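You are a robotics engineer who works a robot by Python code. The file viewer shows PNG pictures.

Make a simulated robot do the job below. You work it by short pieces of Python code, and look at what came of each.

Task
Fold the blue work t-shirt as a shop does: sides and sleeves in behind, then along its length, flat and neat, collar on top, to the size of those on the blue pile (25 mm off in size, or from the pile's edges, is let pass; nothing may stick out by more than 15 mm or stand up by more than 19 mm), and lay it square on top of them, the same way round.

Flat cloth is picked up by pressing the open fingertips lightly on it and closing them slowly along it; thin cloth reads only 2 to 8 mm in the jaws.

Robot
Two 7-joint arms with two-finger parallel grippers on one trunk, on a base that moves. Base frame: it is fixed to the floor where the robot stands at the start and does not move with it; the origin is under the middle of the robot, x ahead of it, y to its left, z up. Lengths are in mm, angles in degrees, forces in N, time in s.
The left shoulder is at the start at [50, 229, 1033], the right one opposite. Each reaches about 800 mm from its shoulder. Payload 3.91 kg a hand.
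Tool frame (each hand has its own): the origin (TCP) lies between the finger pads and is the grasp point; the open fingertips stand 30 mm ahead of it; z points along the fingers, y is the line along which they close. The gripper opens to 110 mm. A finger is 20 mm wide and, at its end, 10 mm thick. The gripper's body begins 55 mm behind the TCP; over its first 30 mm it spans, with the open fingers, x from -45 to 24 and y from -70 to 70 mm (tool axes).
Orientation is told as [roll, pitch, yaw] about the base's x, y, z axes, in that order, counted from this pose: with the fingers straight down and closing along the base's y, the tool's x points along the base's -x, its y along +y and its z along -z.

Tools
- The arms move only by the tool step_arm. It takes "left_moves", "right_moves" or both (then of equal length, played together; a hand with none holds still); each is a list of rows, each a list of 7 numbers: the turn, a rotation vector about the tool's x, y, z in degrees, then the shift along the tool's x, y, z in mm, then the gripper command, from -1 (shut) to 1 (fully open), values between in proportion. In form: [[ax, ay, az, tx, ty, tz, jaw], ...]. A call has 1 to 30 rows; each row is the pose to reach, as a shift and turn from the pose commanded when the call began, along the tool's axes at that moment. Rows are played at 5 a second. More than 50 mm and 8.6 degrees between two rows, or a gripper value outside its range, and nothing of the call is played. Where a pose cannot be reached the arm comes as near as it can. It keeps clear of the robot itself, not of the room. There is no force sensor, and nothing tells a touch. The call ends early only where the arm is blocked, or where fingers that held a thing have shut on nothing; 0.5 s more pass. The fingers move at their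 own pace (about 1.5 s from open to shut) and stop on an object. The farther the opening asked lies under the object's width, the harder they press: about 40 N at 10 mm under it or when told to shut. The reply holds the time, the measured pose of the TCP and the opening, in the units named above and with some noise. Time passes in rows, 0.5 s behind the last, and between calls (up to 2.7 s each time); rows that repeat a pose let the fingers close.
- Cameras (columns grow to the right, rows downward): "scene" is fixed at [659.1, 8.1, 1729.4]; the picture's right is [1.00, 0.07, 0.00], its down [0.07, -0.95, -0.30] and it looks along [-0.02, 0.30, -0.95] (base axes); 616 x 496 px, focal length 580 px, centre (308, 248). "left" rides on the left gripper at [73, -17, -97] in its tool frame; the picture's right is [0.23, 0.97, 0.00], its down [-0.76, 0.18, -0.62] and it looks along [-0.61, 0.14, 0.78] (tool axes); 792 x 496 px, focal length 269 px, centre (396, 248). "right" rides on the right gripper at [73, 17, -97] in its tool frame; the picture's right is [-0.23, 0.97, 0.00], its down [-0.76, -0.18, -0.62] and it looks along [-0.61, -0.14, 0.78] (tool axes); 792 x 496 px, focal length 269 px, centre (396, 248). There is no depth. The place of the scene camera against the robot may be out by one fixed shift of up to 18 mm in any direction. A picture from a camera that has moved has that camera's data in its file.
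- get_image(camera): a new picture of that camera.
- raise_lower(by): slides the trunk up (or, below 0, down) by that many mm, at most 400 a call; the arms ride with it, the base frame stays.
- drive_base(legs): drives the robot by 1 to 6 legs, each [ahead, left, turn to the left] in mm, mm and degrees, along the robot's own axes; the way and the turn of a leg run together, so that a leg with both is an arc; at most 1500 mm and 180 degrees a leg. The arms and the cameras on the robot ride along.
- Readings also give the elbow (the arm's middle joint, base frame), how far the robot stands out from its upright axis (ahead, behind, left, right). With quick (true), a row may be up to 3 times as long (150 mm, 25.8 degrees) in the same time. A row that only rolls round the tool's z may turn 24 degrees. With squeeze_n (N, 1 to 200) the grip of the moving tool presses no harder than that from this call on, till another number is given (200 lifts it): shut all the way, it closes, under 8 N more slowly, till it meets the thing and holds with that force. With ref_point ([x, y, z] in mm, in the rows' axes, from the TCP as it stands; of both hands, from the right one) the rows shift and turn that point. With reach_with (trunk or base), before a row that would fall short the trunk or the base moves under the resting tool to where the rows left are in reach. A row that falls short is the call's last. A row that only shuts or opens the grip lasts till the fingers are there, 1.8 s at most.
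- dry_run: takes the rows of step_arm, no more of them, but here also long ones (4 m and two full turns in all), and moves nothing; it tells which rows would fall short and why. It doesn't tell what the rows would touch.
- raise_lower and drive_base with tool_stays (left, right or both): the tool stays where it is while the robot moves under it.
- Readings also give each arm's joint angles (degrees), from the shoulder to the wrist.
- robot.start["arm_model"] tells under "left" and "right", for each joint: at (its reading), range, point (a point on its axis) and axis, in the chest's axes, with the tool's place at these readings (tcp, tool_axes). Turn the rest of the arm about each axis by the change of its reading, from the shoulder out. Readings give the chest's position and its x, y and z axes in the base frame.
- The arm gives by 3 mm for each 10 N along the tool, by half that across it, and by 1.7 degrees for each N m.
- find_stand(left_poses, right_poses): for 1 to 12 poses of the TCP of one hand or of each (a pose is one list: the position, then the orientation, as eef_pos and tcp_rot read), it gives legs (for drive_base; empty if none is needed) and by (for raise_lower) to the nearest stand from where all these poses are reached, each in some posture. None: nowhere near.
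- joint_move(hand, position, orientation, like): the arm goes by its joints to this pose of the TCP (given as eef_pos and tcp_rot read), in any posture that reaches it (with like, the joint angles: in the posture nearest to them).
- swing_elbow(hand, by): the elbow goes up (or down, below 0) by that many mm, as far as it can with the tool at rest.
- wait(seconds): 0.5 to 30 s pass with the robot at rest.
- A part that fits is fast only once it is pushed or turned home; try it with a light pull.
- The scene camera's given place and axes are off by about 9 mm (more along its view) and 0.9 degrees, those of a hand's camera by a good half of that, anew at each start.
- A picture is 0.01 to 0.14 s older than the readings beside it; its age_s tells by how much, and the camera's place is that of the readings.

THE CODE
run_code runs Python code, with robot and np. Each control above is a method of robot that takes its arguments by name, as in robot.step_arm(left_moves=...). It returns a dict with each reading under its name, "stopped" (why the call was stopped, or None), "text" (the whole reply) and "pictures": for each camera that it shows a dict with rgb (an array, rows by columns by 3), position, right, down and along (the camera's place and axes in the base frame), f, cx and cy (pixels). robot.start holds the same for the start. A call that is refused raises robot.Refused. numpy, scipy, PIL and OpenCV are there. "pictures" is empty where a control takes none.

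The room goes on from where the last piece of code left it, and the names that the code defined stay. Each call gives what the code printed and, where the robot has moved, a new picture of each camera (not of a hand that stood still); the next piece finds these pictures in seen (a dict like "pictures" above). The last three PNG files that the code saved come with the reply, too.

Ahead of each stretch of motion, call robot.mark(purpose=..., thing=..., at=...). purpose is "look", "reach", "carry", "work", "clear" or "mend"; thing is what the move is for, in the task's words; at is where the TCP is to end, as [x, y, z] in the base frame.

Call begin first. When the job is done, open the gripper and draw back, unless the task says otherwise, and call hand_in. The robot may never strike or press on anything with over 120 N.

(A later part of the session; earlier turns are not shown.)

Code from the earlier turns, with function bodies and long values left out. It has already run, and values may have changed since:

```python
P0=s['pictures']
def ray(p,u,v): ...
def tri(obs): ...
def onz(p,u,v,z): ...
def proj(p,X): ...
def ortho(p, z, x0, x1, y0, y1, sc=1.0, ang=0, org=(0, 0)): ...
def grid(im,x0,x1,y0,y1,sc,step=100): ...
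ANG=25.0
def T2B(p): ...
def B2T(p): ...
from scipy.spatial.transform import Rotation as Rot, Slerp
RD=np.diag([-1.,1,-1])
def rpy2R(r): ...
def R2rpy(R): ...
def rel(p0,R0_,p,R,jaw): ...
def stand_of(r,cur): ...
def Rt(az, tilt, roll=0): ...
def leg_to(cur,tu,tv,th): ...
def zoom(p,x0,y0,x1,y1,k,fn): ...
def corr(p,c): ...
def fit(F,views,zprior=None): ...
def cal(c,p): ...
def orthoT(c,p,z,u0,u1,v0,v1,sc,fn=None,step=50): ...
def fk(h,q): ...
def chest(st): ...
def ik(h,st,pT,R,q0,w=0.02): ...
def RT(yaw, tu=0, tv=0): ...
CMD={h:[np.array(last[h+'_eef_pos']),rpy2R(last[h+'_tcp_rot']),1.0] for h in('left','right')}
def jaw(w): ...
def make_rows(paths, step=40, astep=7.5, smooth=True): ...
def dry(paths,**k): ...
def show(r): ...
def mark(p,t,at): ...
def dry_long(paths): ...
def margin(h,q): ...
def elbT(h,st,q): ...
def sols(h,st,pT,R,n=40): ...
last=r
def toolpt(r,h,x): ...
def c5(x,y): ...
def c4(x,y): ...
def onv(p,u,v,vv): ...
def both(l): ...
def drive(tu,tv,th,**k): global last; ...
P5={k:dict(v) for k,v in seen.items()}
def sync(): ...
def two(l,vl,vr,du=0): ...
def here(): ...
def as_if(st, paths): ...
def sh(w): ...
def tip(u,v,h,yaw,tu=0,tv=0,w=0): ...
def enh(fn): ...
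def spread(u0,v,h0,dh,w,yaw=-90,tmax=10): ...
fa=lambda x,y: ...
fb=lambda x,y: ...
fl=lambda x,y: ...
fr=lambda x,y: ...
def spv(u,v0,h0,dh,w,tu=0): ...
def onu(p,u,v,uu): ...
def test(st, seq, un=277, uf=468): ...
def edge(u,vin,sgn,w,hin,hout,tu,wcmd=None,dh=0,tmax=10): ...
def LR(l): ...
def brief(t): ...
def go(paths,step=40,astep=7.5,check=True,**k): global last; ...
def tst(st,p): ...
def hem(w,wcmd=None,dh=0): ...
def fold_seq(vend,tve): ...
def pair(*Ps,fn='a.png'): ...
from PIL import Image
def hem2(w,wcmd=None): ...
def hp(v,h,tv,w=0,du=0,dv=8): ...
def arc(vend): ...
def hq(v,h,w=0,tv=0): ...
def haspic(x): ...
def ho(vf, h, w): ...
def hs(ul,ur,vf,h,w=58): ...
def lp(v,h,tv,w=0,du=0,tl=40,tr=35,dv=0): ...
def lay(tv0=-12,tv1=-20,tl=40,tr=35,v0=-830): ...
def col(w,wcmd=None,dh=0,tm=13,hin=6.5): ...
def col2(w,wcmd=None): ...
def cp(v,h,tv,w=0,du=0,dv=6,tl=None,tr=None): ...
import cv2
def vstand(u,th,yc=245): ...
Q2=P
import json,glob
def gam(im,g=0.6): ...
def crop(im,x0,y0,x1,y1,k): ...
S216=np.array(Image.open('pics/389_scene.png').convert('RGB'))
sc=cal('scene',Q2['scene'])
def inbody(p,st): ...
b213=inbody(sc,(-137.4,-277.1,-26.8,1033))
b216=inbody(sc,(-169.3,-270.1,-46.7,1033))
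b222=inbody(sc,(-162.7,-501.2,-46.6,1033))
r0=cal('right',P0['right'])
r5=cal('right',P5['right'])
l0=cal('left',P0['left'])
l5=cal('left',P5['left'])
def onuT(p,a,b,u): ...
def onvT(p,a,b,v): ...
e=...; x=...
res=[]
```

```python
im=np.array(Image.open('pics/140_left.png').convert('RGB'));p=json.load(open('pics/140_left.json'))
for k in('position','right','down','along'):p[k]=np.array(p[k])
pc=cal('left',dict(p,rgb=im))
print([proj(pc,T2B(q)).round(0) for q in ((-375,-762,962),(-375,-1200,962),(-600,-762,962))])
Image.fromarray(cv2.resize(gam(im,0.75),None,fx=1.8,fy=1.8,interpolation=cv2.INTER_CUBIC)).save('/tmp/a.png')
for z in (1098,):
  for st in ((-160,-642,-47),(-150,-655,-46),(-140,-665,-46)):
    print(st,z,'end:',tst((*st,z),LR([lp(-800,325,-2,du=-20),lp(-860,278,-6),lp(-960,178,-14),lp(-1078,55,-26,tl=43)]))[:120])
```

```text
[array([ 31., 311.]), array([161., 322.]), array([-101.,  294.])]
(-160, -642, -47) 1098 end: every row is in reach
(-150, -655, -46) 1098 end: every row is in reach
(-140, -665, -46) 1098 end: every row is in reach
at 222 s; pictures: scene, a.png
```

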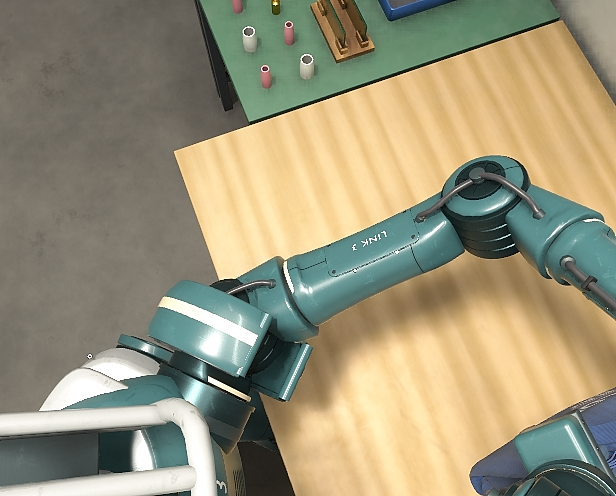

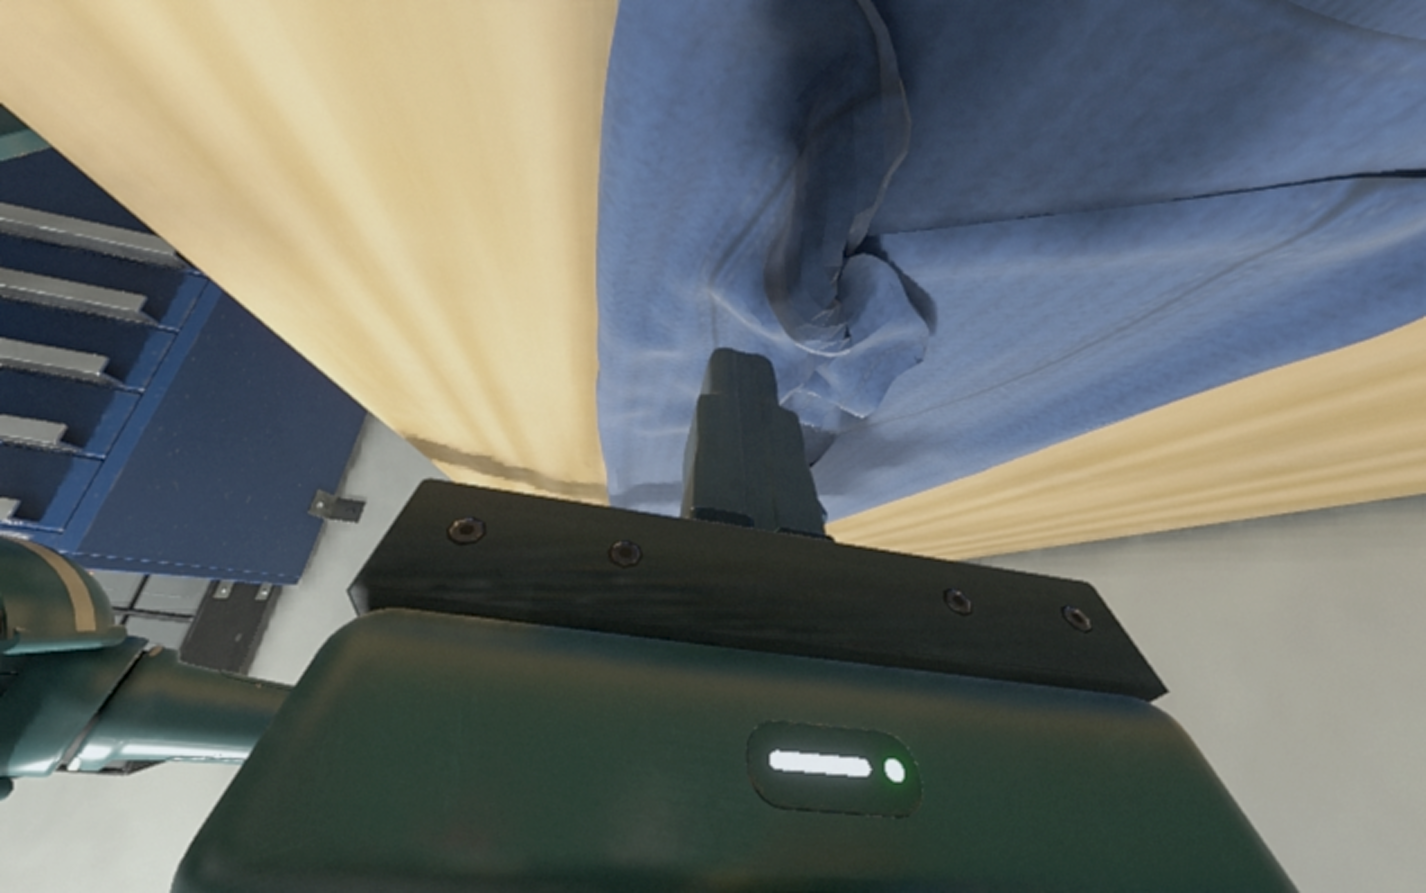

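```python
st=(-148,-642,-46.6,1094)
seq=[lp(-785,390,0,du=-40),lp(-800,325,-2,du=0),lp(-860,278,-6),lp(-960,178,-14,tl=42),lp(-1040,98,-22,tl=43),lp(-1078,55,-26,tl=43)]
print(tst(st,LR(seq)))
for vv,tv in((-1100,-28),(-1120,-30),(-1140,-32)):
    print(vv,tst(st,LR([seq[3],seq[-1],lp(vv,48,tv,30,tl=45)]))[:150])
for i,h in enumerate(('left','right')):
    q=np.array(last[h+'_joint angles'])
    for s_ in seq:
        q,e=ik(h,st,s_[i][0],s_[i][1],q);print(h,q.round(0),round(e,1),elbT(h,st,q).round(0))
```

```text
every row is in reach
-1100 every row is in reach
-1120 left: row 3 (row 3: the arm is stretched; short by 5.0 mm and 0.0 degrees
-1140 left: row 3 (row 3: the arm is stretched; short by 24.0 mm and 2.0 degrees
left [ 120.   45.  -84.   83.   65. -112. -109.] 0.0 [ 341. -526. 1211.]
left [ 112.   48.  -86.   83.   62. -102. -108.] 0.0 [ 352. -520. 1179.]
left [ 106.   43.  -86.   80.   60.  -94. -102.] 0.0 [ 354. -554. 1162.]
left [ 94.  33. -89.  71.  51. -77. -92.] 0.0 [ 348. -615. 1115.]
left [ 85.  21. -90.  54.  44. -60. -86.] 0.0 [ 322. -674. 1070.]
left [ 81.  12. -91.  39.  43. -49. -86.] 0.0 [ 294. -711. 1045.]
right [126. -13. -76.  64. -81.  80.  38.] 0.0 [ -52. -950. 1271.]
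right [119. -16. -83.  62. -86.  74.  37.] 0.0 [ -30. -949. 1239.]
right [115.  -9. -89.  69. -91.  70.  37.] 0.0 [ -40. -987. 1221.]
right [ 106.   -2. -100.   75. -103.   62.   37.] 0.0 [  -55. -1032.  1178.]
right [  99.    1. -109.   72. -115.   55.   39.] 0.0 [  -58. -1049.  1138.]
right [  95.    1. -113.   67. -121.   51.   40.] 0.0 [  -56. -1050.  1112.]
at 222 s; pictures: scene
```

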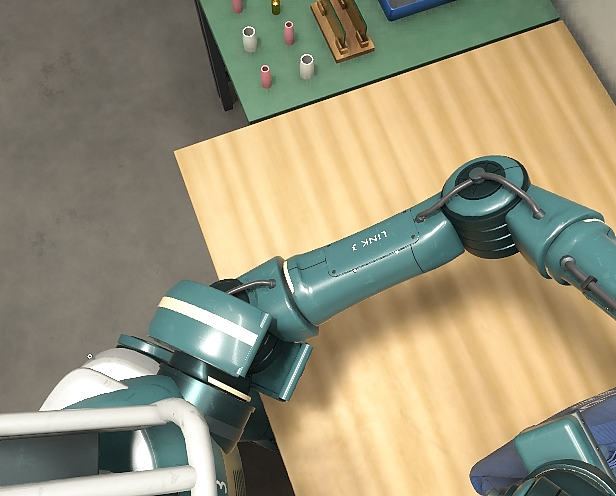

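```python
mark('carry','blue work t-shirt: to the blue pile',lp(-778,410,-3,du=-28)[0][0])
r=robot.raise_lower(by=60); last=r; print(r['stopped']); sync(); print(here())
if not r['stopped']:
    r=drive(-150,-644,-46.6); sync(); print(here())
P={c:robot.get_image(camera=c)['pictures'][c] for c in ('left','right')}
Q3=P
orthoT('left',P['left'],832,260,620,-1200,-740,2,'/tmp/a.png')
orthoT('right',P['right'],832,260,620,-1200,-740,2,'/tmp/b.png')
```

```text
the arm was blocked; the commanded pose is now the measured one
(np.float64(-162.66312940522556), np.float64(-501.21558867626896), -46.6, np.float64(1036.4))
at 223 s; pictures: scene, right, left, a.png, b.png
```

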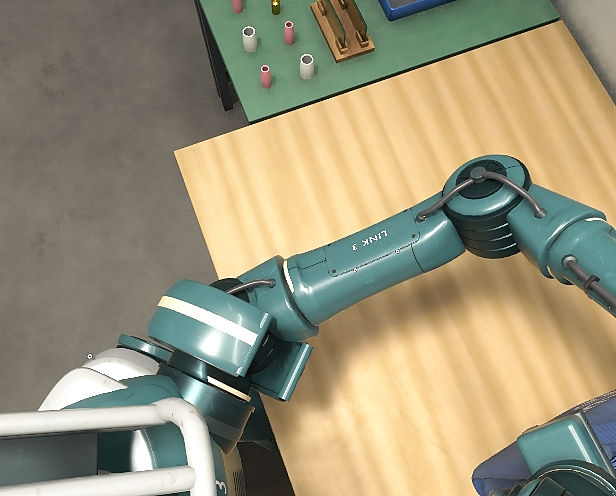

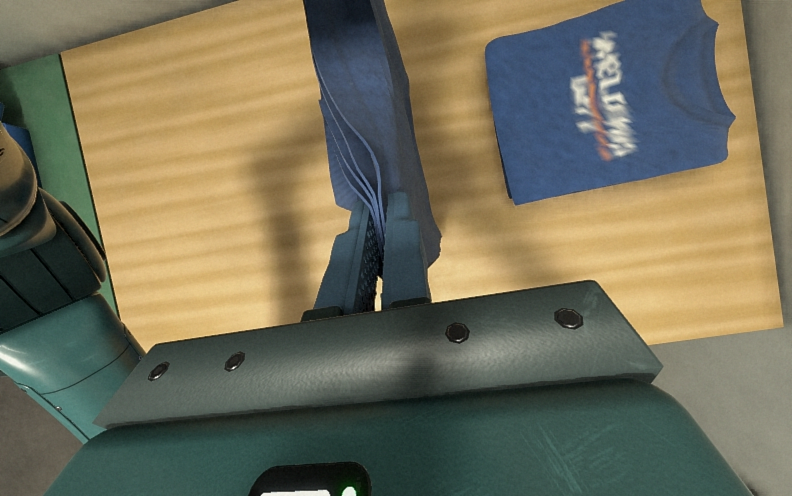

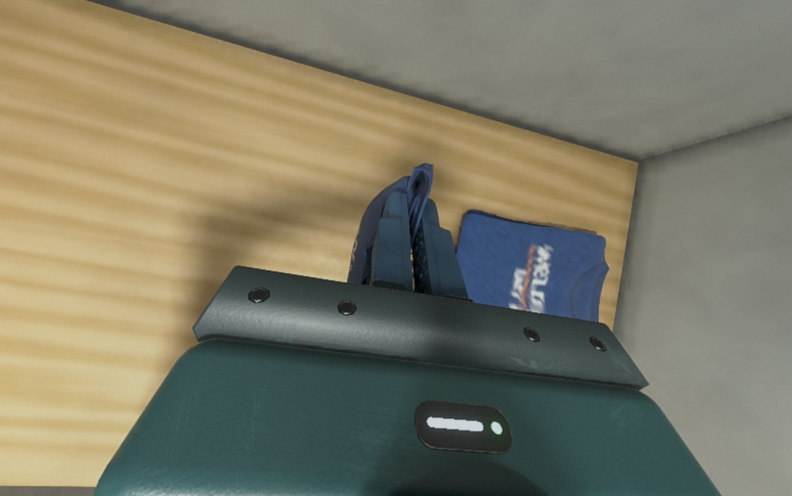

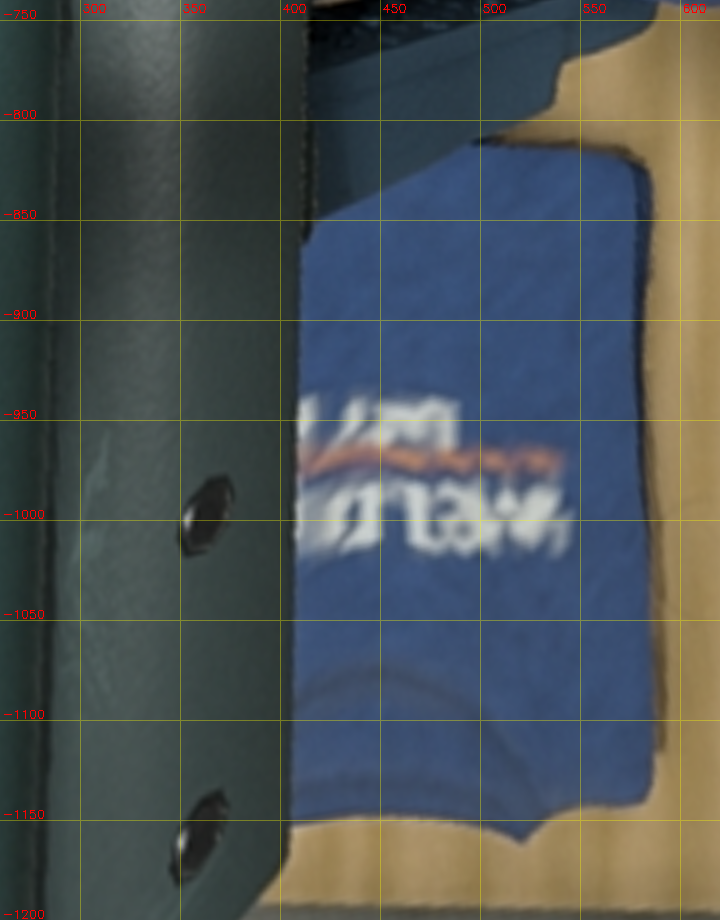

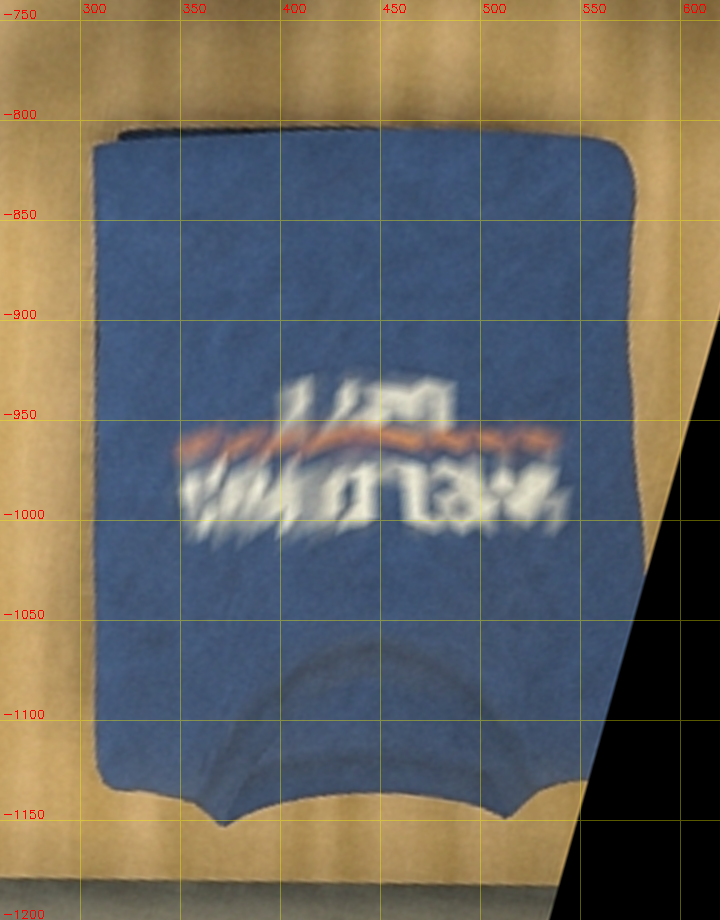

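```python
print(r['text'])
print([k for k in r.keys()])
print([k for k in robot.start.keys()])
print({k:v for k,v in robot.start.items() if k not in('pictures','text','arm_model')})
print(robot.start['arm_model'].keys())
print(robot.find_stand(left_poses=[list(map(float,T2B(seq[-1][0][0])))+[26.,43.,-146.]],right_poses=[list(map(float,T2B(seq[-1][1][0])))+[26.,35.,-146.]])['text'])
```

```text
t: 223.1
left_eef_pos: [1100.0, 79.1, 1180.0]
left_tcp_rot: [3.4, 39.7, -153.7]
left_width: 5.2
left_joint angles: [119.5, 45.6, -79.7, 78.7, 63.8, -111.2, -114.0]
left_elbow: [852.9, 243.1, 1152.8]
right_eef_pos: [925.3, -5.3, 1180.7]
right_tcp_rot: [3.6, 35.4, -153.3]
right_width: 7.2
right_joint angles: [128.7, -18.0, -76.0, 54.2, -81.4, 82.5, 32.7]
right_elbow: [672.0, -278.1, 1220.9]
trunk travel left (down, up): [-256.0, 247.0]
robot x, y, heading: [460.0, -75.7, -21.6]
stands out: [570.0, 300.0, 500.0, 300.0]
chest position: [460.9, -71.4, 1036.4]
chest axes: [[0.9299, -0.3679, -0.0001], [0.3679, 0.9299, -0.0001], [0.0001, 0.0, 1.0]]
stopped: the arm was blocked; the commanded pose is now the measured one
['stopped', 'text', 't', 'left_eef_pos', 'left_tcp_rot', 'left_width', 'left_joint angles', 'left_elbow', 'right_eef_pos', 'right_tcp_rot', 'right_width', 'right_joint angles', 'right_elbow', 'trunk travel left (down, up)', 'robot x, y, heading', 'stands out', 'chest position', 'chest axes', 'pictures']
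['stopped', 'text', 't', 'left_eef_pos', 'left_tcp_rot', 'left_width', 'left_joint angles', 'left_elbow', 'right_eef_pos', 'right_tcp_rot', 'right_width', 'right_joint angles', 'right_elbow', 'trunk travel left (down, up)', 'robot x, y, heading', 'stands out', 'chest position', 'chest axes', 'pictures', 'arm_model']
{'stopped': None, 't': 0.0, 'left_eef_pos': [340.5, 235.0, 1099.6], 'left_tcp_rot': [0.3, 0.1, -0.3], 'left_width': 110.0, 'left_joint angles': [-12.3, 137.1, 42.3, 108.8, 140.4, -92.8, 43.1], 'left_elbow': [115.1, 429.9, 1261.0], 'right_eef_pos': [453.7, -55.2, 1143.3], 'right_tcp_rot': [0.2, 0.1, 0.0], 'right_width': 110.0, 'right_joint angles': [142.9, 9.4, -119.6, 66.4, -36.3, 98.4, -133.2], 'right_elbow': [244.1, -261.9, 1273.9], 'trunk travel left (down, up)': [-253.0, 250.0], 'robot x, y, heading': [2.3, 0.1, -0.2], 'stands out': [500.0, 300.0, 510.0, 340.0], 'chest position': [-0.1, 0.0, 1033.1], 'chest axes': [[1.0, 0.0, 0.0], [0.0, 1.0, 0.0], [0.0, 0.0, 1.0]]}
dict_keys(['left', 'right'])
legs: None
by: None
at 223 s; pictures: scene
```

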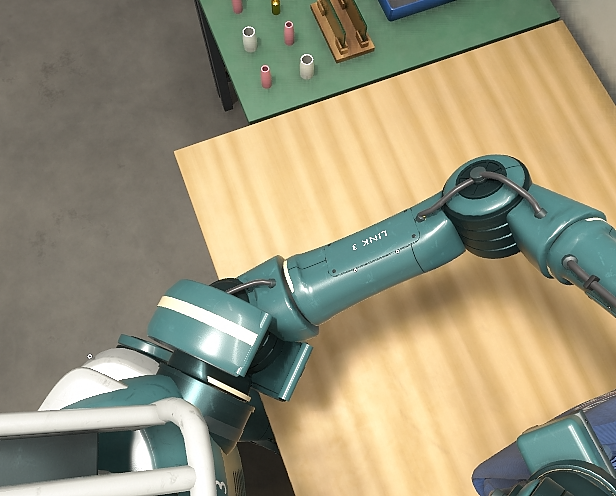

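```python
print('table leg foot',B2T(onz(l0,442,108,0)).round(0),B2T(onz(r0,536,22,0)).round(0), 'right leg',B2T(onz(l0,189,165,0)).round(0))
for nm,a,b in (('L toe',120,70),('L ankle',26,50),('R toe',151,160),('R ankle',86,150)): print(nm,B2T(onz(l5,a,b,20 if 'toe' in nm else 80)).round(0))
for z in (300,400,500): print(z,'L knee',B2T(onz(l5,124,82,z)).round(0),'R knee',B2T(onz(l5,172,209,z)).round(0))
res=[]
for f in sorted(glob.glob('pics/*_right.json')+glob.glob('pics/*_left.json')):
    p=json.load(open(f))
    if 'position' not in p: continue
    cnt=[]
    for i,q in enumerate(((150,-680,1420),(330,-680,1400),(0,-700,1450),(-60,-830,1300),(300,-1200,1400),(-300,-1200,1300),(780,-700,1400),(-380,-800,1100),(-500,-1000,1100))):
        d=T2B(q)-np.array(p['position']);z=d@np.array(p['along'])
        if z<50: continue
        a=p['cx']+p['f']*(d@np.array(p['right']))/z;b=p['cy']+p['f']*(d@np.array(p['down']))/z
        if 0<a<792 and 0<b<496 and not (b>290 and 100<a<700): cnt.append(i)
    if cnt: res.append((len(cnt),cnt,f,B2T(p['position']).round(0)))
for x in sorted(res,key=lambda x:-x[0])[:25]: print(x)
```

```text
table leg foot [ 54. -23.   0.] [ 58. -31.   0.] right leg [   48. -1182.     0.]
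L toe [-295. -275.   20.]
L ankle [-444. -250.   80.]
R toe [-293. -544.   20.]
R ankle [-422. -495.   80.]
300 L knee [-210. -234.  300.] R knee [-198. -566.  300.]
400 L knee [-180. -209.  400.] R knee [-169. -502.  400.]
500 L knee [-150. -184.  500.] R knee [-140. -438.  500.]
(2, [0, 1], 'pics/056_right.json', array([  48., -656., 1434.]))
(2, [7, 8], 'pics/140_left.json', array([275., -55., 935.]))
(2, [7, 8], 'pics/142_left.json', array([275., -55., 935.]))
at 223 s; pictures: none, as the robot has not moved
```

```python
def pose(x):
    return [float(a) for a in T2B(x[0])]+[float(a) for a in Rot.from_matrix(x[1]@RD.T).as_euler('xyz',degrees=True)]
print(pose((B2T(CMD['left'][0]),CMD['left'][1])),last['left_tcp_rot'])
def fs(l=None,r_=None):
    k={}
    if l: k['left_poses']=[pose(x) for x in l]
    if r_: k['right_poses']=[pose(x) for x in r_]
    a=robot.find_stand(**k)
    if a.get('legs') is None: return None
    x,y,h=last['robot x, y, heading']
    for f,s_,t in a['legs']:
        k_=1 if abs(t)<1e-3 else np.sin(np.radians(t/2))/np.radians(t/2);an=np.radians(h+t/2)
        x+=k_*(np.cos(an)*f-np.sin(an)*s_);y+=k_*(np.sin(an)*f+np.cos(an)*s_);h+=t
    return a['legs'],a['by'],B2T([x,y,0])[:2].round(0),round(h-ANG)
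e=seq[-1]
print('both end',fs([e[0]],[e[1]]))
print('left end',fs([e[0]]))
print('right end',fs(None,[e[1]]))
for v in (-900,-950,-1000,-1040):
    e=lp(v,55+(v+1078),-26,tl=43);print(v,fs([e[0]],[e[1]]))
print('right far',fs(None,[tip(539,-1078,55,-180,35,-10)]))
```

```text
[1100.0, 79.10000000000002, 1180.0, 3.400000000000005, 39.699999999999996, -153.69999999999996] [3.4, 39.7, -153.7]
both end None
left end ([[0.0, 0.0, -60.0]], -200.0, array([-165., -505.]), -107)
right end ([[0.0, 0.0, 30.0]], 0.0, array([-165., -505.]), -17)
-900 ([], 100.0, array([-165., -505.]), -47)
-950 None
-1000 None
-1040 None
right far ([[0.0, 0.0, 60.0]], 0.0, array([-165., -505.]), 13)
at 223 s; pictures: scene
```

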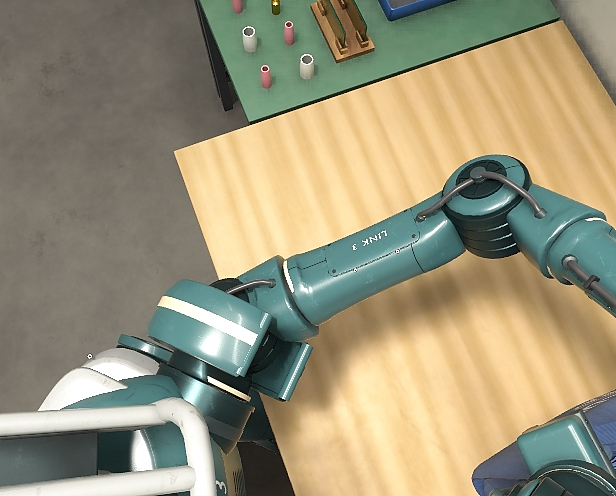

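```python
import time
for u,v in ((560,-100),(650,-300),(700,-500),(760,-500),(700,-700),(650,-900),(600,-1050),(560,-1150),(350,-1150),(300,100)):
    t0=time.time()
    print((u,v),'R',fs(None,[tip(u,v,55,-180,35,-5)]),'L',fs([tip(u,v,55,-180,35,-15)]),round(time.time()-t0,1))
```

```text
(560, -100) R ([[-525.0, 525.0, 0.0], [0.0, 0.0, 60.0]], 0.0, array([-145.,  237.]), 13) L ([[-150.0, 75.0, 0.0]], 0.0, array([-214., -344.]), -47) 0.4
(650, -300) R ([[-225.0, 150.0, 0.0], [0.0, 0.0, 90.0]], 0.0, array([-211., -238.]), 43) L ([], 0.0, array([-165., -505.]), -47) 0.4
(700, -500) R None L ([], 0.0, array([-165., -505.]), -47) 0.4
(760, -500) R None L None 0.3
(700, -700) R None L ([[0.0, 0.0, -60.0]], -200.0, array([-165., -505.]), -107) 0.3
(650, -900) R None L ([[0.0, 0.0, -60.0]], -200.0, array([-165., -505.]), -107) 0.3
(600, -1050) R None L None 0.5
(560, -1150) R None L None 0.3
(350, -1150) R ([[0.0, 0.0, 60.0]], 0.0, array([-165., -505.]), 13) L ([[0.0, 0.0, -90.0]], -200.0, array([-165., -505.]), -137) 0.3
(300, 100) R ([[-525.0, 525.0, 0.0]], 0.0, array([-145.,  237.]), -47) L ([[-150.0, 0.0, 0.0]], 0.0, array([-268., -396.]), -47) 0.3
at 223 s; pictures: scene
```

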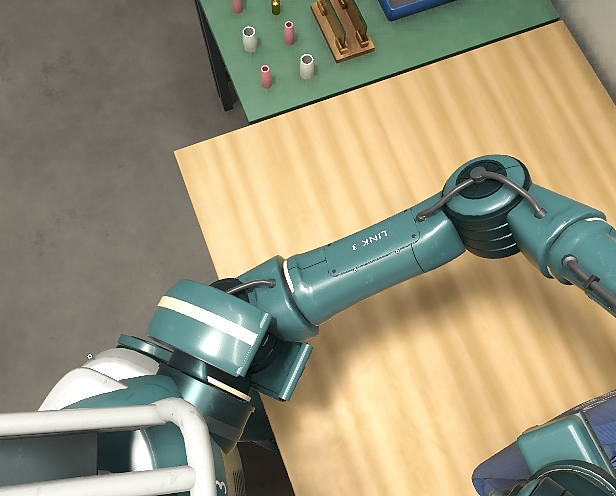

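```python
def reach(h,st,x):
    best=1e9
    for q0 in ([110,20,-100,80,-100,70,80],[100,40,-90,100,-100,70,60],[90,10,-90,50,-90,70,60]) if h=='right' else ([90,20,-88,80,50,-80,-100],[85,40,-88,100,46,-78,-100],[100,0,-80,45,60,-88,-115]):
        q,e=ik(h,st,x[0],x[1],np.array(q0,float));best=min(best,e)
    return round(best)
for tgt in ((650,-300),(700,-500),(700,-700)):
    for s_ in ((-165,-505),(-162,-399),(-160,-293),(-211,-238),(-214,-344),(-216,-450)):
        print(tgt,s_,[(th,reach('right',(*s_,th,1036),tip(*tgt,55,-180,35,-5))) for th in (13,43,73)])
```

```text
(650, -300) (-165, -505) [(13, 90), (43, 0), (73, 0)]
(650, -300) (-162, -399) [(13, 44), (43, 0), (73, 0)]
(650, -300) (-160, -293) [(13, 10), (43, 0), (73, 0)]
(650, -300) (-211, -238) [(13, 34), (43, 0), (73, 0)]
(650, -300) (-214, -344) [(13, 62), (43, 0), (73, 0)]
(650, -300) (-216, -450) [(13, 101), (43, 10), (73, 0)]
(700, -500) (-165, -505) [(13, 52), (43, 0), (73, 0)]
(700, -500) (-162, -399) [(13, 28), (43, 0), (73, 0)]
(700, -500) (-160, -293) [(13, 17), (43, 0), (73, 0)]
(700, -500) (-211, -238) [(13, 57), (43, 0), (73, 0)]
(700, -500) (-214, -344) [(13, 62), (43, 0), (73, 0)]
(700, -500) (-216, -450) [(13, 78), (43, 0), (73, 0)]
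(700, -700) (-165, -505) [(13, 21), (43, 0), (73, 0)]
(700, -700) (-162, -399) [(13, 21), (43, 0), (73, 0)]
(700, -700) (-160, -293) [(13, 36), (43, 0), (73, 8)]
(700, -700) (-211, -238) [(13, 88), (43, 43), (73, 64)]
(700, -700) (-214, -344) [(13, 69), (43, 14), (73, 21)]
(700, -700) (-216, -450) [(13, 61), (43, 0), (73, 0)]
at 223 s; pictures: none, as the robot has not moved
```

```python
for a,b in ((176,153),(203,237),(245,355),(295,494)): print('edge scene',B2T(onz(sc,a,b,801)).round(0))
rc=cal('right',Q3['right']);lc=cal('left',Q3['left'])
Image.fromarray(crop(Q3['right']['rgb'],600,280,792,400,5)).save('/tmp/a.png')
for a,b in ((660,344),(783,327)): print('edge right cam',B2T(onz(rc,a,b,801)).round(0))
for z in (900,1000,1100,1200):
    print(z,[onz(b222,a,b,z)[:2].round(0) for a,b in ((122,347),(100,354),(80,367),(40,408),(120,335))])
for st in ((-171,-642,-40,1036),(-171,-650,-40,1036),(-172,-645,-42,1036)):
    for vv,tv,tl in((-1070,-28,45),(-1078,-30,46),(-1090,-32,48)):
        print(st,vv,tst(st,LR([lp(-800,325,-2),lp(-960,178,-14,tl=42),lp(vv,55,tv,tl=tl)]))[:110])
```

```text
edge scene [ 29. -11. 801.]
edge scene [  23. -173.  801.]
edge scene [  22. -379.  801.]
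edge scene [  21. -593.  801.]
edge right cam [   22. -1020.   801.]
edge right cam [   21. -1210.   801.]
900 [array([-107.,  150.]), array([-129.,  129.]), array([-145.,  102.]), array([-165.,   34.]), array([-118.,  163.])]
1000 [array([-73., 151.]), array([-92., 133.]), array([-106.,  109.]), array([-124.,   49.]), array([-82., 163.])]
1100 [array([-39., 152.]), array([-56., 136.]), array([-67., 116.]), array([-83.,  65.]), array([-47., 162.])]
1200 [array([ -4., 153.]), array([-19., 140.]), array([-29., 123.]), array([-41.,  80.]), array([-11., 161.])]
(-171, -642, -40, 1036) -1070 every row is in reach
(-171, -642, -40, 1036) -1078 every row is in reach
(-171, -642, -40, 1036) -1090 left: row 3 (row 3: joint 4 at its end; short by 7.0 mm and 1.0 degrees
(-171, -650, -40, 1036) -1070 every row is in reach
(-171, -650, -40, 1036) -1078 every row is in reach
(-171, -650, -40, 1036) -1090 every row is in reach
(-172, -645, -42, 1036) -1070 every row is in reach
(-172, -645, -42, 1036) -1078 every row is in reach
(-172, -645, -42, 1036) -1090 every row is in reach
at 223 s; pictures: scene, a.png
```

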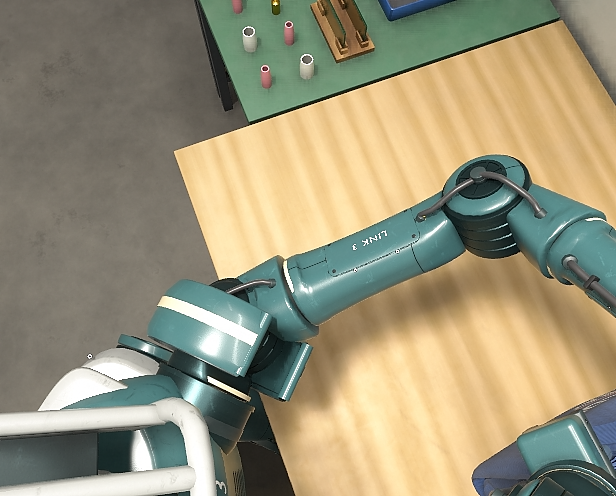

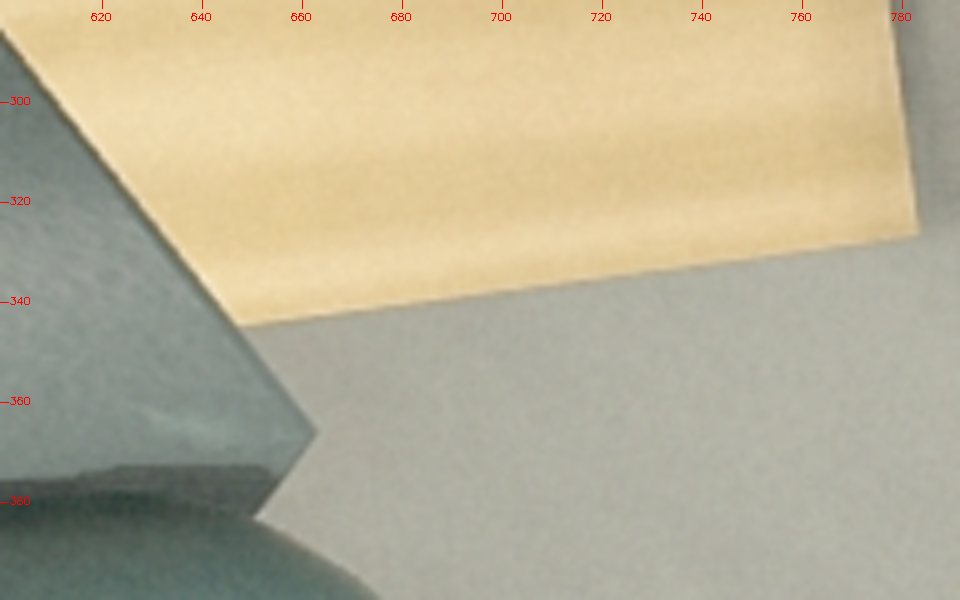

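```python
def drive2(pts):
    global last
    cur=list(last['robot x, y, heading']);legs=[]
    for u,v,th in pts:
        legs.append(leg_to(cur,u,v,th));g=T2B([u,v,0]);cur=[g[0],g[1],th+ANG]
    r=robot.drive_base(legs=legs);last=r;sync()
    print(np.round(legs,1),r['stopped']);show(r);return r
mark('carry','blue work t-shirt: to the blue pile',lp(-720,352,-3,du=-45)[0][0])
r=drive2([(-174,-522,-40.5),(-173,-650,-40.5)]);print(here())
P={c:robot.get_image(camera=c)['pictures'][c] for c in ('left','right')}
Q3=P
orthoT('right',P['right'],832,260,620,-1200,-740,2,'/tmp/b.png')
```

```text
[[  5.6 -18.5   6.1]
 [ 83.9 -96.7   0. ]] stopped in leg 2: the robot was blocked (the scanner: something stands in the base's way); the commanded pose is now the measured one
left T [ 482.2 -599.  1180.1] err [0. 0. 0.] rot [3.4, 39.7, -147.6] w 5.2 q [119.5, 45.6, -79.7, 78.7, 63.8, -111.2, -114.0] elb [ 301.7 -364.2 1153. ]
right T [ 289.  -622.2 1180.4] err [0. 0. 0.] rot [3.6, 35.4, -147.2] w 7.2 q [128.7, -17.9, -76.1, 54.5, -81.4, 82.4, 33.0] elb [ -38.8 -799.1 1221. ]
t 226.7 stopped stopped in leg 2: the robot was blocked (the scanner: something stands in the base's way); the commanded pose is now the measured one base [-171.4 -533.1  -15.6] chest [-171.  -535.  1036.5] [570.0, 300.0, 500.0, 300.0]
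(np.float64(-171.00214995743784), np.float64(-534.9522265678814), -40.6, np.float64(1036.5))
at 227 s; pictures: scene, right, left, b.png
```

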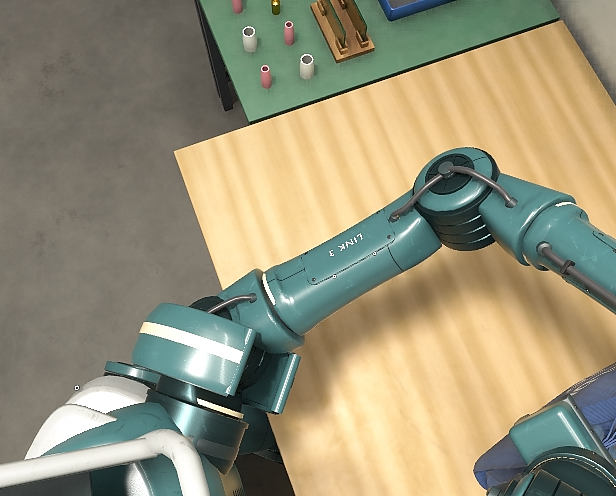

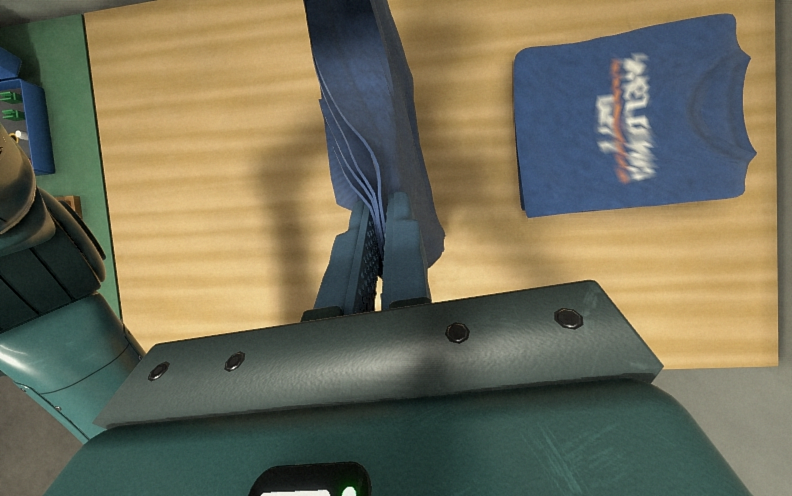

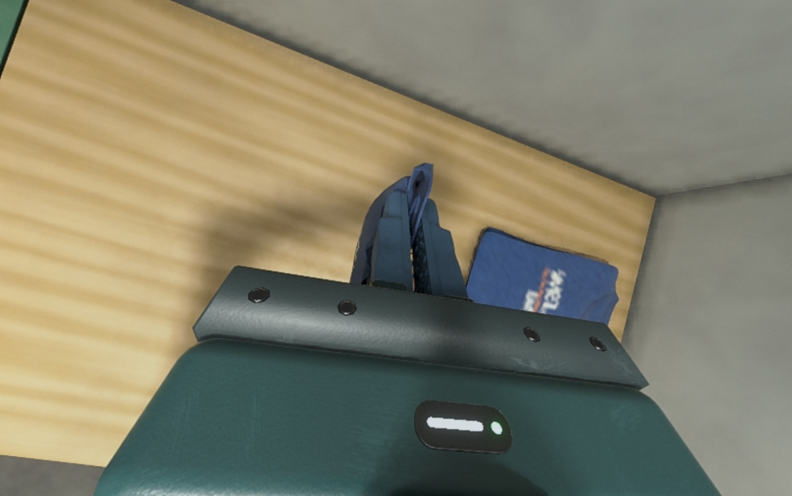

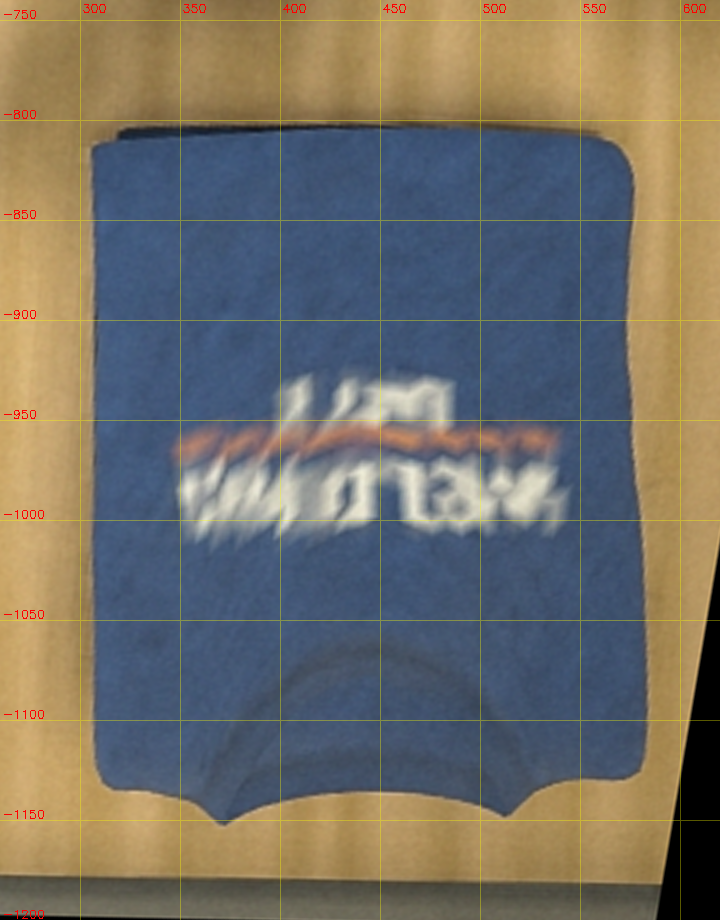

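```python
seenS={}
for u in (600,650,700,750,800,850):
    for v in (-200,-350,-500,-650,-800):
        for nm,a in (('R',fs(None,[tip(u,v,55,-180,35,-5)])),('L',fs([tip(u,v,55,-180,35,-15)]))):
            if a: seenS.setdefault((tuple(a[2]),a[3]),[]).append((nm,u,v,a[1]))
for u in (450,500,550,600,650):
    for v in (-200,-350,-500,-650,-800):
        a=fs([tip(u,v+100,55,-180,35,-5)],[tip(u,v-100,55,-180,35,0)])
        if a: seenS.setdefault((tuple(a[2]),a[3]),[]).append(('B',u,v,a[1]))
for k,v in sorted(seenS.items()): print([float(x) for x in k[0]],k[1],v[:4])
pr,Rr=B2T(CMD['right'][0]),CMD['right'][1]
for d in ((0,0,10),(0,0,30),(0,10,0),(0,30,0),(-10,0,0),(-30,0,0)):
    print(d,tst(None,{'right':[(pr+np.array(d),Rr,0)]}))
```

```text
[-188.0, -322.0] -71 [('L', 750, -350, 0.0)]
[-188.0, -322.0] -56 [('L', 650, -200, 0.0), ('L', 700, -200, 0.0)]
[-188.0, -322.0] 49 [('R', 600, -200, 0.0), ('R', 600, -350, 0.0), ('R', 650, -200, 0.0), ('R', 650, -350, 0.0)]
[-180.0, -427.0] -101 [('L', 600, -800, 0.0), ('L', 650, -650, 0.0), ('L', 650, -800, 0.0), ('L', 700, -650, 0.0)]
[-180.0, -427.0] -41 [('L', 600, -200, 0.0)]
[-180.0, -427.0] 49 [('R', 600, -500, -100.0), ('R', 600, -650, -100.0), ('R', 600, -800, -100.0), ('R', 650, -500, -100.0)]
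[-171.0, -533.0] -41 [('L', 600, -350, 0.0), ('L', 600, -500, 0.0), ('L', 600, -650, 0.0), ('L', 650, -350, 0.0)]
[-131.0, -370.0] -11 [('B', 450, -200, 0.0), ('B', 450, -350, 0.0), ('B', 500, -350, 0.0), ('B', 550, -350, 0.0)]
[-123.0, -476.0] -11 [('B', 450, -500, 0.0), ('B', 450, -650, 0.0), ('B', 450, -800, 0.0), ('B', 500, -500, 0.0)]
(0, 0, 10) every row is in reach
(0, 0, 30) every row is in reach
(0, 10, 0) every row is in reach
(0, 30, 0) right: row 1 (row 1: the arm would meet the robot's body; short by 15.0 mm and 0.0 degrees
(-10, 0, 0) every row is in reach
(-30, 0, 0) every row is in reach
at 227 s; pictures: scene
```

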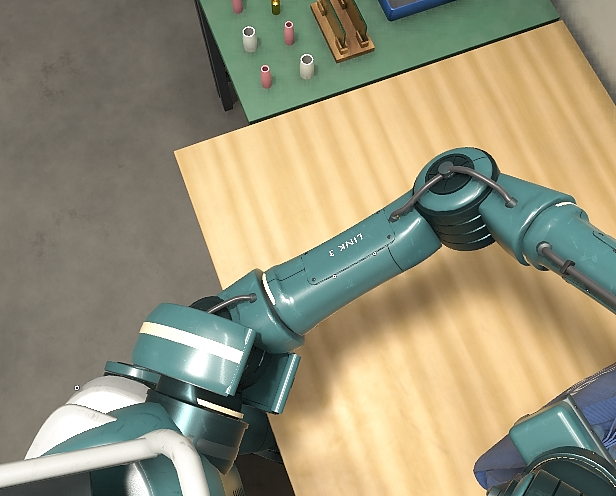

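```python
def stretch_poses(st):
    c,Rc=chest(st);out={}
    for h in('left','right'):
        out[h]=[]
        for q in ([90,5,-90,35,0,0,0],[90,85,-90,35,0,0,0],[25,15,-90,35,0,0,0],[150,15,-90,35,0,0,0],[90,130,-90,35,0,0,0],[-30,25,-90,35,0,0,0]):
            p,R,_=fk(h,np.array(q,float))
            out[h].append((B2T(c+Rc@p),Rc@R,0))
    return out
x0,y0,h0=last['robot x, y, heading']
def cell(a,l,dth,dz):
    an=np.radians(h0);x=x0+a*np.cos(an)-l*np.sin(an);y=y0+a*np.sin(an)+l*np.cos(an)
    t=B2T([x,y,0]);return (t[0],t[1],h0-ANG+dth,1036.5+dz)
def ask(a,l,dth,dz):
    st=cell(a,l,dth,dz);sp=stretch_poses(st);r_=fs(sp['left'],sp['right'])
    return None if r_ is None else (tuple(float(x) for x in r_[2]),r_[3],r_[1])
for c_ in ((-225,0,0,0),(-225,0,30,100),(-225,0,45,-100),(-225,0,15,50),(0,75,30,0),(0,75,0,0)):
    print(np.round(cell(*c_)),ask(*c_))
```

```text
[-342. -387.  -41. 1036.] None
[-342. -387.  -11. 1136.] None
[-342. -387.    4.  936.] None
[-342. -387.  -26. 1086.] None
[-123. -476.  -11. 1036.] None
[-123. -476.  -41. 1036.] None
at 227 s; pictures: scene
```

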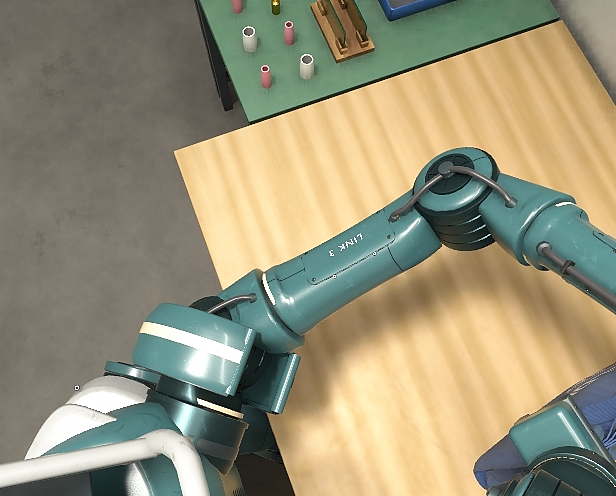

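```python
QS=[[90,15,-90,45,0,0,0],[90,80,-90,45,0,0,0],[140,20,-90,45,0,0,0],[40,20,-90,45,0,0,0],[90,120,-90,45,0,0,0]]
def stretch_poses(st,qs):
    c,Rc=chest(st);out={}
    for h in('left','right'):
        out[h]=[]
        for q in qs:
            p,R,_=fk(h,np.array(q,float))
            out[h].append((B2T(c+Rc@p),Rc@R,0))
    return out
def ask(a,l,dth,dz,qs):
    st=cell(a,l,dth,dz);sp=stretch_poses(st,qs);r_=fs(sp['left'],sp['right'])
    return None if r_ is None else (tuple(float(x) for x in r_[2]),r_[3],r_[1])
print(np.round(cell(-225,0,30,100)))
for q in QS+[[90,15,-90,30,0,0,0],[90,15,-90,30,0,-30,0],[90,15,-90,30,0,30,0]]:
    print(q,fk('left',np.array(q,float))[0].round(0),fk('right',np.array(q,float))[0].round(0),ask(-225,0,30,100,[q]))
```

```text
[-342. -387.  -11. 1136.]
[90, 15, -90, 45, 0, 0, 0] [789.  62.  -0.] [789. -62.  -0.] ((-180.0, -427.0), -26, 100.0)
[90, 80, -90, 45, 0, 0, 0] [513. 828.  -0.] [ 513. -828.   -0.] ((-180.0, -427.0), -11, 100.0)
[140, 20, -90, 45, 0, 0, 0] [533. 127. 575.] [ 533. -127.  575.] ((-171.0, -533.0), -41, 200.0)
[40, 20, -90, 45, 0, 0, 0] [ 533.  127. -575.] [ 532. -127. -575.] ((-171.0, -533.0), -41, 0.0)
[90, 120, -90, 45, 0, 0, 0] [ 20. 986.  -0.] [  20. -986.   -0.] None
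[90, 15, -90, 30, 0, 0, 0] [833. 182.  -0.] [ 833. -183.   -0.] ((-180.0, -427.0), -26, 100.0)
[90, 15, -90, 30, 0, -30, 0] [833. 281.  -0.] [ 833. -281.   -0.] ((-180.0, -427.0), -26, 100.0)
[90, 15, -90, 30, 0, 30, 0] [784.  97.  -0.] [784. -97.  -0.] ((-180.0, -427.0), -26, 100.0)
at 227 s; pictures: scene
```

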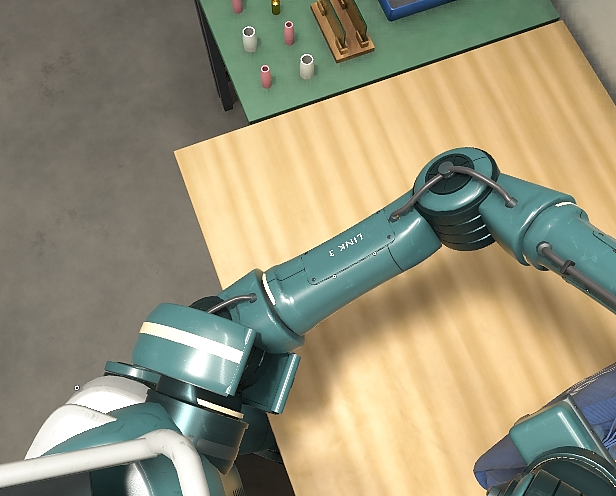

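```python
qs=[[90,15,-90,32,0,0,0],[125,20,-90,32,0,0,0],[55,20,-90,32,0,0,0],[90,55,-90,32,0,0,0]]
print('ref',np.round(cell(-225,0,30,0)),ask(-225,0,30,0,qs))
for a,l in ((-75,75),(0,75),(75,75)):
    for dth in (45,30,15,0,-15):
        print(np.round(cell(a,l,dth,0))[:3],[ask(a,l,dth,dz,qs) for dz in (-200,-100,0,100,200)])
```

```text
ref [-342. -387.  -11. 1036.] ((-123.0, -476.0), -11, 0.0)
[-180. -427.    4.] [None, None, None, None, None]
[-180. -427.  -11.] [None, None, ((-123.0, -476.0), -11, 0.0), ((-123.0, -476.0), -11, 100.0), None]
[-180. -427.  -26.] [None, None, None, None, None]
[-180. -427.  -41.] [None, None, None, None, None]
[-180. -427.  -56.] [None, None, None, None, None]
[-123. -476.    4.] [None, None, None, None, None]
[-123. -476.  -11.] [None, None, None, None, None]
[-123. -476.  -26.] [None, None, None, None, None]
[-123. -476.  -41.] [None, None, None, None, None]
[-123. -476.  -56.] [None, None, None, None, None]
[ -66. -525.    4.] [None, None, None, None, None]
[ -66. -525.  -11.] [None, None, None, None, None]
[ -66. -525.  -26.] [None, None, None, None, None]
[ -66. -525.  -41.] [None, None, None, None, None]
[ -66. -525.  -56.] [None, None, None, None, None]
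at 227 s; pictures: scene
```

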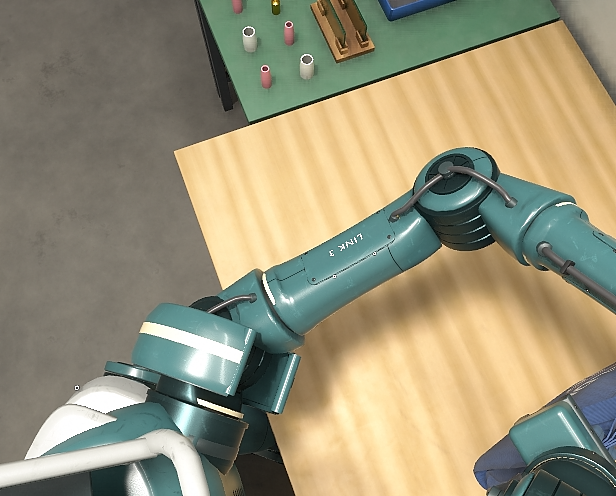

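```python
qs=[[90,15,-90,32,0,0,0],[125,20,-90,32,0,0,0],[55,20,-90,32,0,0,0],[90,40,-90,32,0,0,0]]
def ask2(a,l,dth,dz,back=75):
    st=list(cell(a,l,dth,dz));st[0]-=back*np.cos(np.radians(st[2]));st[1]-=back*np.sin(np.radians(st[2]))
    sp=stretch_poses(st,qs);r_=fs(sp['left'],sp['right'])
    return None if r_ is None else (int(r_[2][0]),int(r_[2][1]),r_[3],int(r_[1]))
for a,l in ((-75,75),(0,75),(75,75),(75,150)):
    for dth in (45,30,15,0,-15):
        print(np.round(cell(a,l,dth,0))[:3],[ask2(a,l,dth,dz) for dz in (-200,-100,0,100,200)])
```

```text
[-180. -427.    4.] [None, None, (-123, -476, -11, 0), (-123, -476, -11, 100), None]
[-180. -427.  -11.] [(-180, -427, -11, -200), (-123, -476, -11, 0), (-123, -476, -11, 0), (-123, -476, -11, 100), (-123, -476, -11, 100)]
[-180. -427.  -26.] [(-171, -533, -41, -200), (-171, -533, -41, -100), (-171, -533, -41, 0), (-171, -533, -41, 100), (-171, -533, -41, 200)]
[-180. -427.  -41.] [(-171, -533, -41, -200), (-171, -533, -41, -100), (-171, -533, -41, 0), (-171, -533, -41, 100), (-171, -533, -41, 200)]
[-180. -427.  -56.] [(-180, -427, -56, -200), (-180, -427, -56, -100), None, None, None]
[-123. -476.    4.] [None, None, None, None, None]
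[-123. -476.  -11.] [None, None, (-123, -476, -11, 0), (-123, -476, -11, 100), None]
[-123. -476.  -26.] [None, None, None, None, None]
[-123. -476.  -41.] [(-171, -533, -41, -200), (-171, -533, -41, -100), (-171, -533, -41, 0), (-171, -533, -41, 100), (-171, -533, -41, 200)]
[-123. -476.  -56.] [None, None, None, None, None]
[ -66. -525.    4.] [None, None, None, None, None]
[ -66. -525.  -11.] [None, None, None, None, None]
[ -66. -525.  -26.] [None, None, None, None, None]
[ -66. -525.  -41.] [None, None, None, None, None]
[ -66. -525.  -56.] [None, None, None, None, None]
[ -17. -468.    4.] [None, None, None, None, None]
[ -17. -468.  -11.] [None, None, None, None, None]
[ -17. -468.  -26.] [None, None, None, None, None]
[ -17. -468.  -41.] [None, None, None, None, None]
[ -17. -468.  -56.] [None, None, None, None, None]
at 227 s; pictures: scene
```

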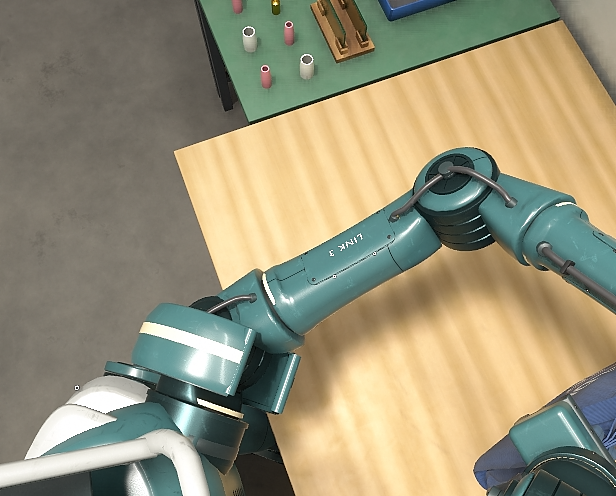

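```python
UL,UR=542,346
def two(L_,R_,tvl,tvr,tl=42,tr=36,wl=0,wr=0): return (tip(*L_,-180,tl,tvl,wl),tip(*R_,-180,tr,tvr,wr))
def sym(v,h,tvl,tvr,tl=42,tr=36): return two((UL,v,h),(UR,v,h),tvl,tvr,tl,tr)
A=[sym(-700,352,-3,-3,40,35),sym(-785,340,-5,-4,40,35),sym(-803,322,-6,-4),sym(-830,302,-8,-5),sym(-870,268,-12,-6),sym(-950,188,-22,-10,44)]
for Lp,tvl,tl in (((520,-1000,136),-30,46),((512,-1004,132),-30,46),((515,-1015,121),-34,47),((520,-1022,114),-38,48)):
    B=[two(((UL+Lp[0])/2,(-950+Lp[1])/2,(188+Lp[2])/2),(UR,-1020,118),(-22+tvl)/2,-13,tl),two(Lp,(UR,-1080,58),tvl,-16,tl,38)]
    print(Lp,'sep',round(np.linalg.norm(np.array(Lp)-[UR,-1080,58])),tst(None,LR(A+B))[:120])
print(tst(None,{'right':[x[1] for x in A+B]+[tip(UR,-1152,54,-180,38,-16,30)]}))
st=here()
for i,h in enumerate(('left','right')):
    q=np.array(last[h+'_joint angles'])
    for s_ in A+B:
        q,e=ik(h,st,s_[i][0],s_[i][1],q);print(h,q.round(0),round(e,1),elbT(h,st,q).round(0))
```

```text
(520, -1000, 136) sep 207 left: row 6, 7, 8 (row 6: the arm is stretched; short by 50.0 mm and 4.0 degrees
(512, -1004, 132) sep 197 left: row 6, 7, 8 (row 6: the arm is stretched; short by 50.0 mm and 4.0 degrees
(515, -1015, 121) sep 192 left: row 6, 7, 8 (row 6: the arm is stretched; short by 50.0 mm and 4.0 degrees
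(520, -1022, 114) sep 192 left: row 6, 7, 8 (row 6: the arm is stretched; short by 50.0 mm and 4.0 degrees
every row is in reach
left [ 117.   28.  -82.   53.   61.  -99. -124.] 0.0 [ 291. -458. 1167.]
left [ 115.   10.  -82.   27.   60.  -90. -128.] 0.0 [ 249. -549. 1171.]
left [ 113.   11.  -83.   31.   59.  -88. -124.] 0.0 [ 256. -549. 1159.]
left [ 111.    7.  -83.   26.   59.  -84. -123.] 0.0 [ 246. -569. 1150.]
left [ 108.    1.  -82.   18.   59.  -76. -123.] 0.0 [ 230. -598. 1133.]
left [  99.   -7.  -82.    8.   58.  -55. -118.] 6.3 [ 206. -635. 1085.]
left [  93.  -10.  -85.    7.   55.  -44. -110.] 1.3 [ 198. -645. 1056.]
left [  88.  -11.  -87.    8.   53.  -33. -102.] 6.9 [ 194. -648. 1028.]
right [126. -19. -79.  40. -83.  83.  25.] 0.0 [ -29. -799. 1208.]
right [122. -10. -81.  45. -84.  82.  19.] 0.0 [ -41. -852. 1197.]
right [119.  -6. -82.  51. -86.  79.  21.] 0.0 [ -47. -876. 1188.]
right [117.  -2. -84.  54. -87.  77.  20.] 0.0 [ -52. -896. 1178.]
right [113.   2. -86.  58. -90.  74.  19.] 0.0 [ -61. -922. 1159.]
right [105.   9. -91.  62. -96.  66.  15.] 0.0 [ -76. -959. 1118.]
right [ 98.  13. -94.  57. -99.  58.   9.] 0.0 [ -82. -976. 1079.]
right [  92.   14.  -96.   50. -102.   48.    2.] 0.0 [ -85. -981. 1042.]
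at 227 s; pictures: scene
```

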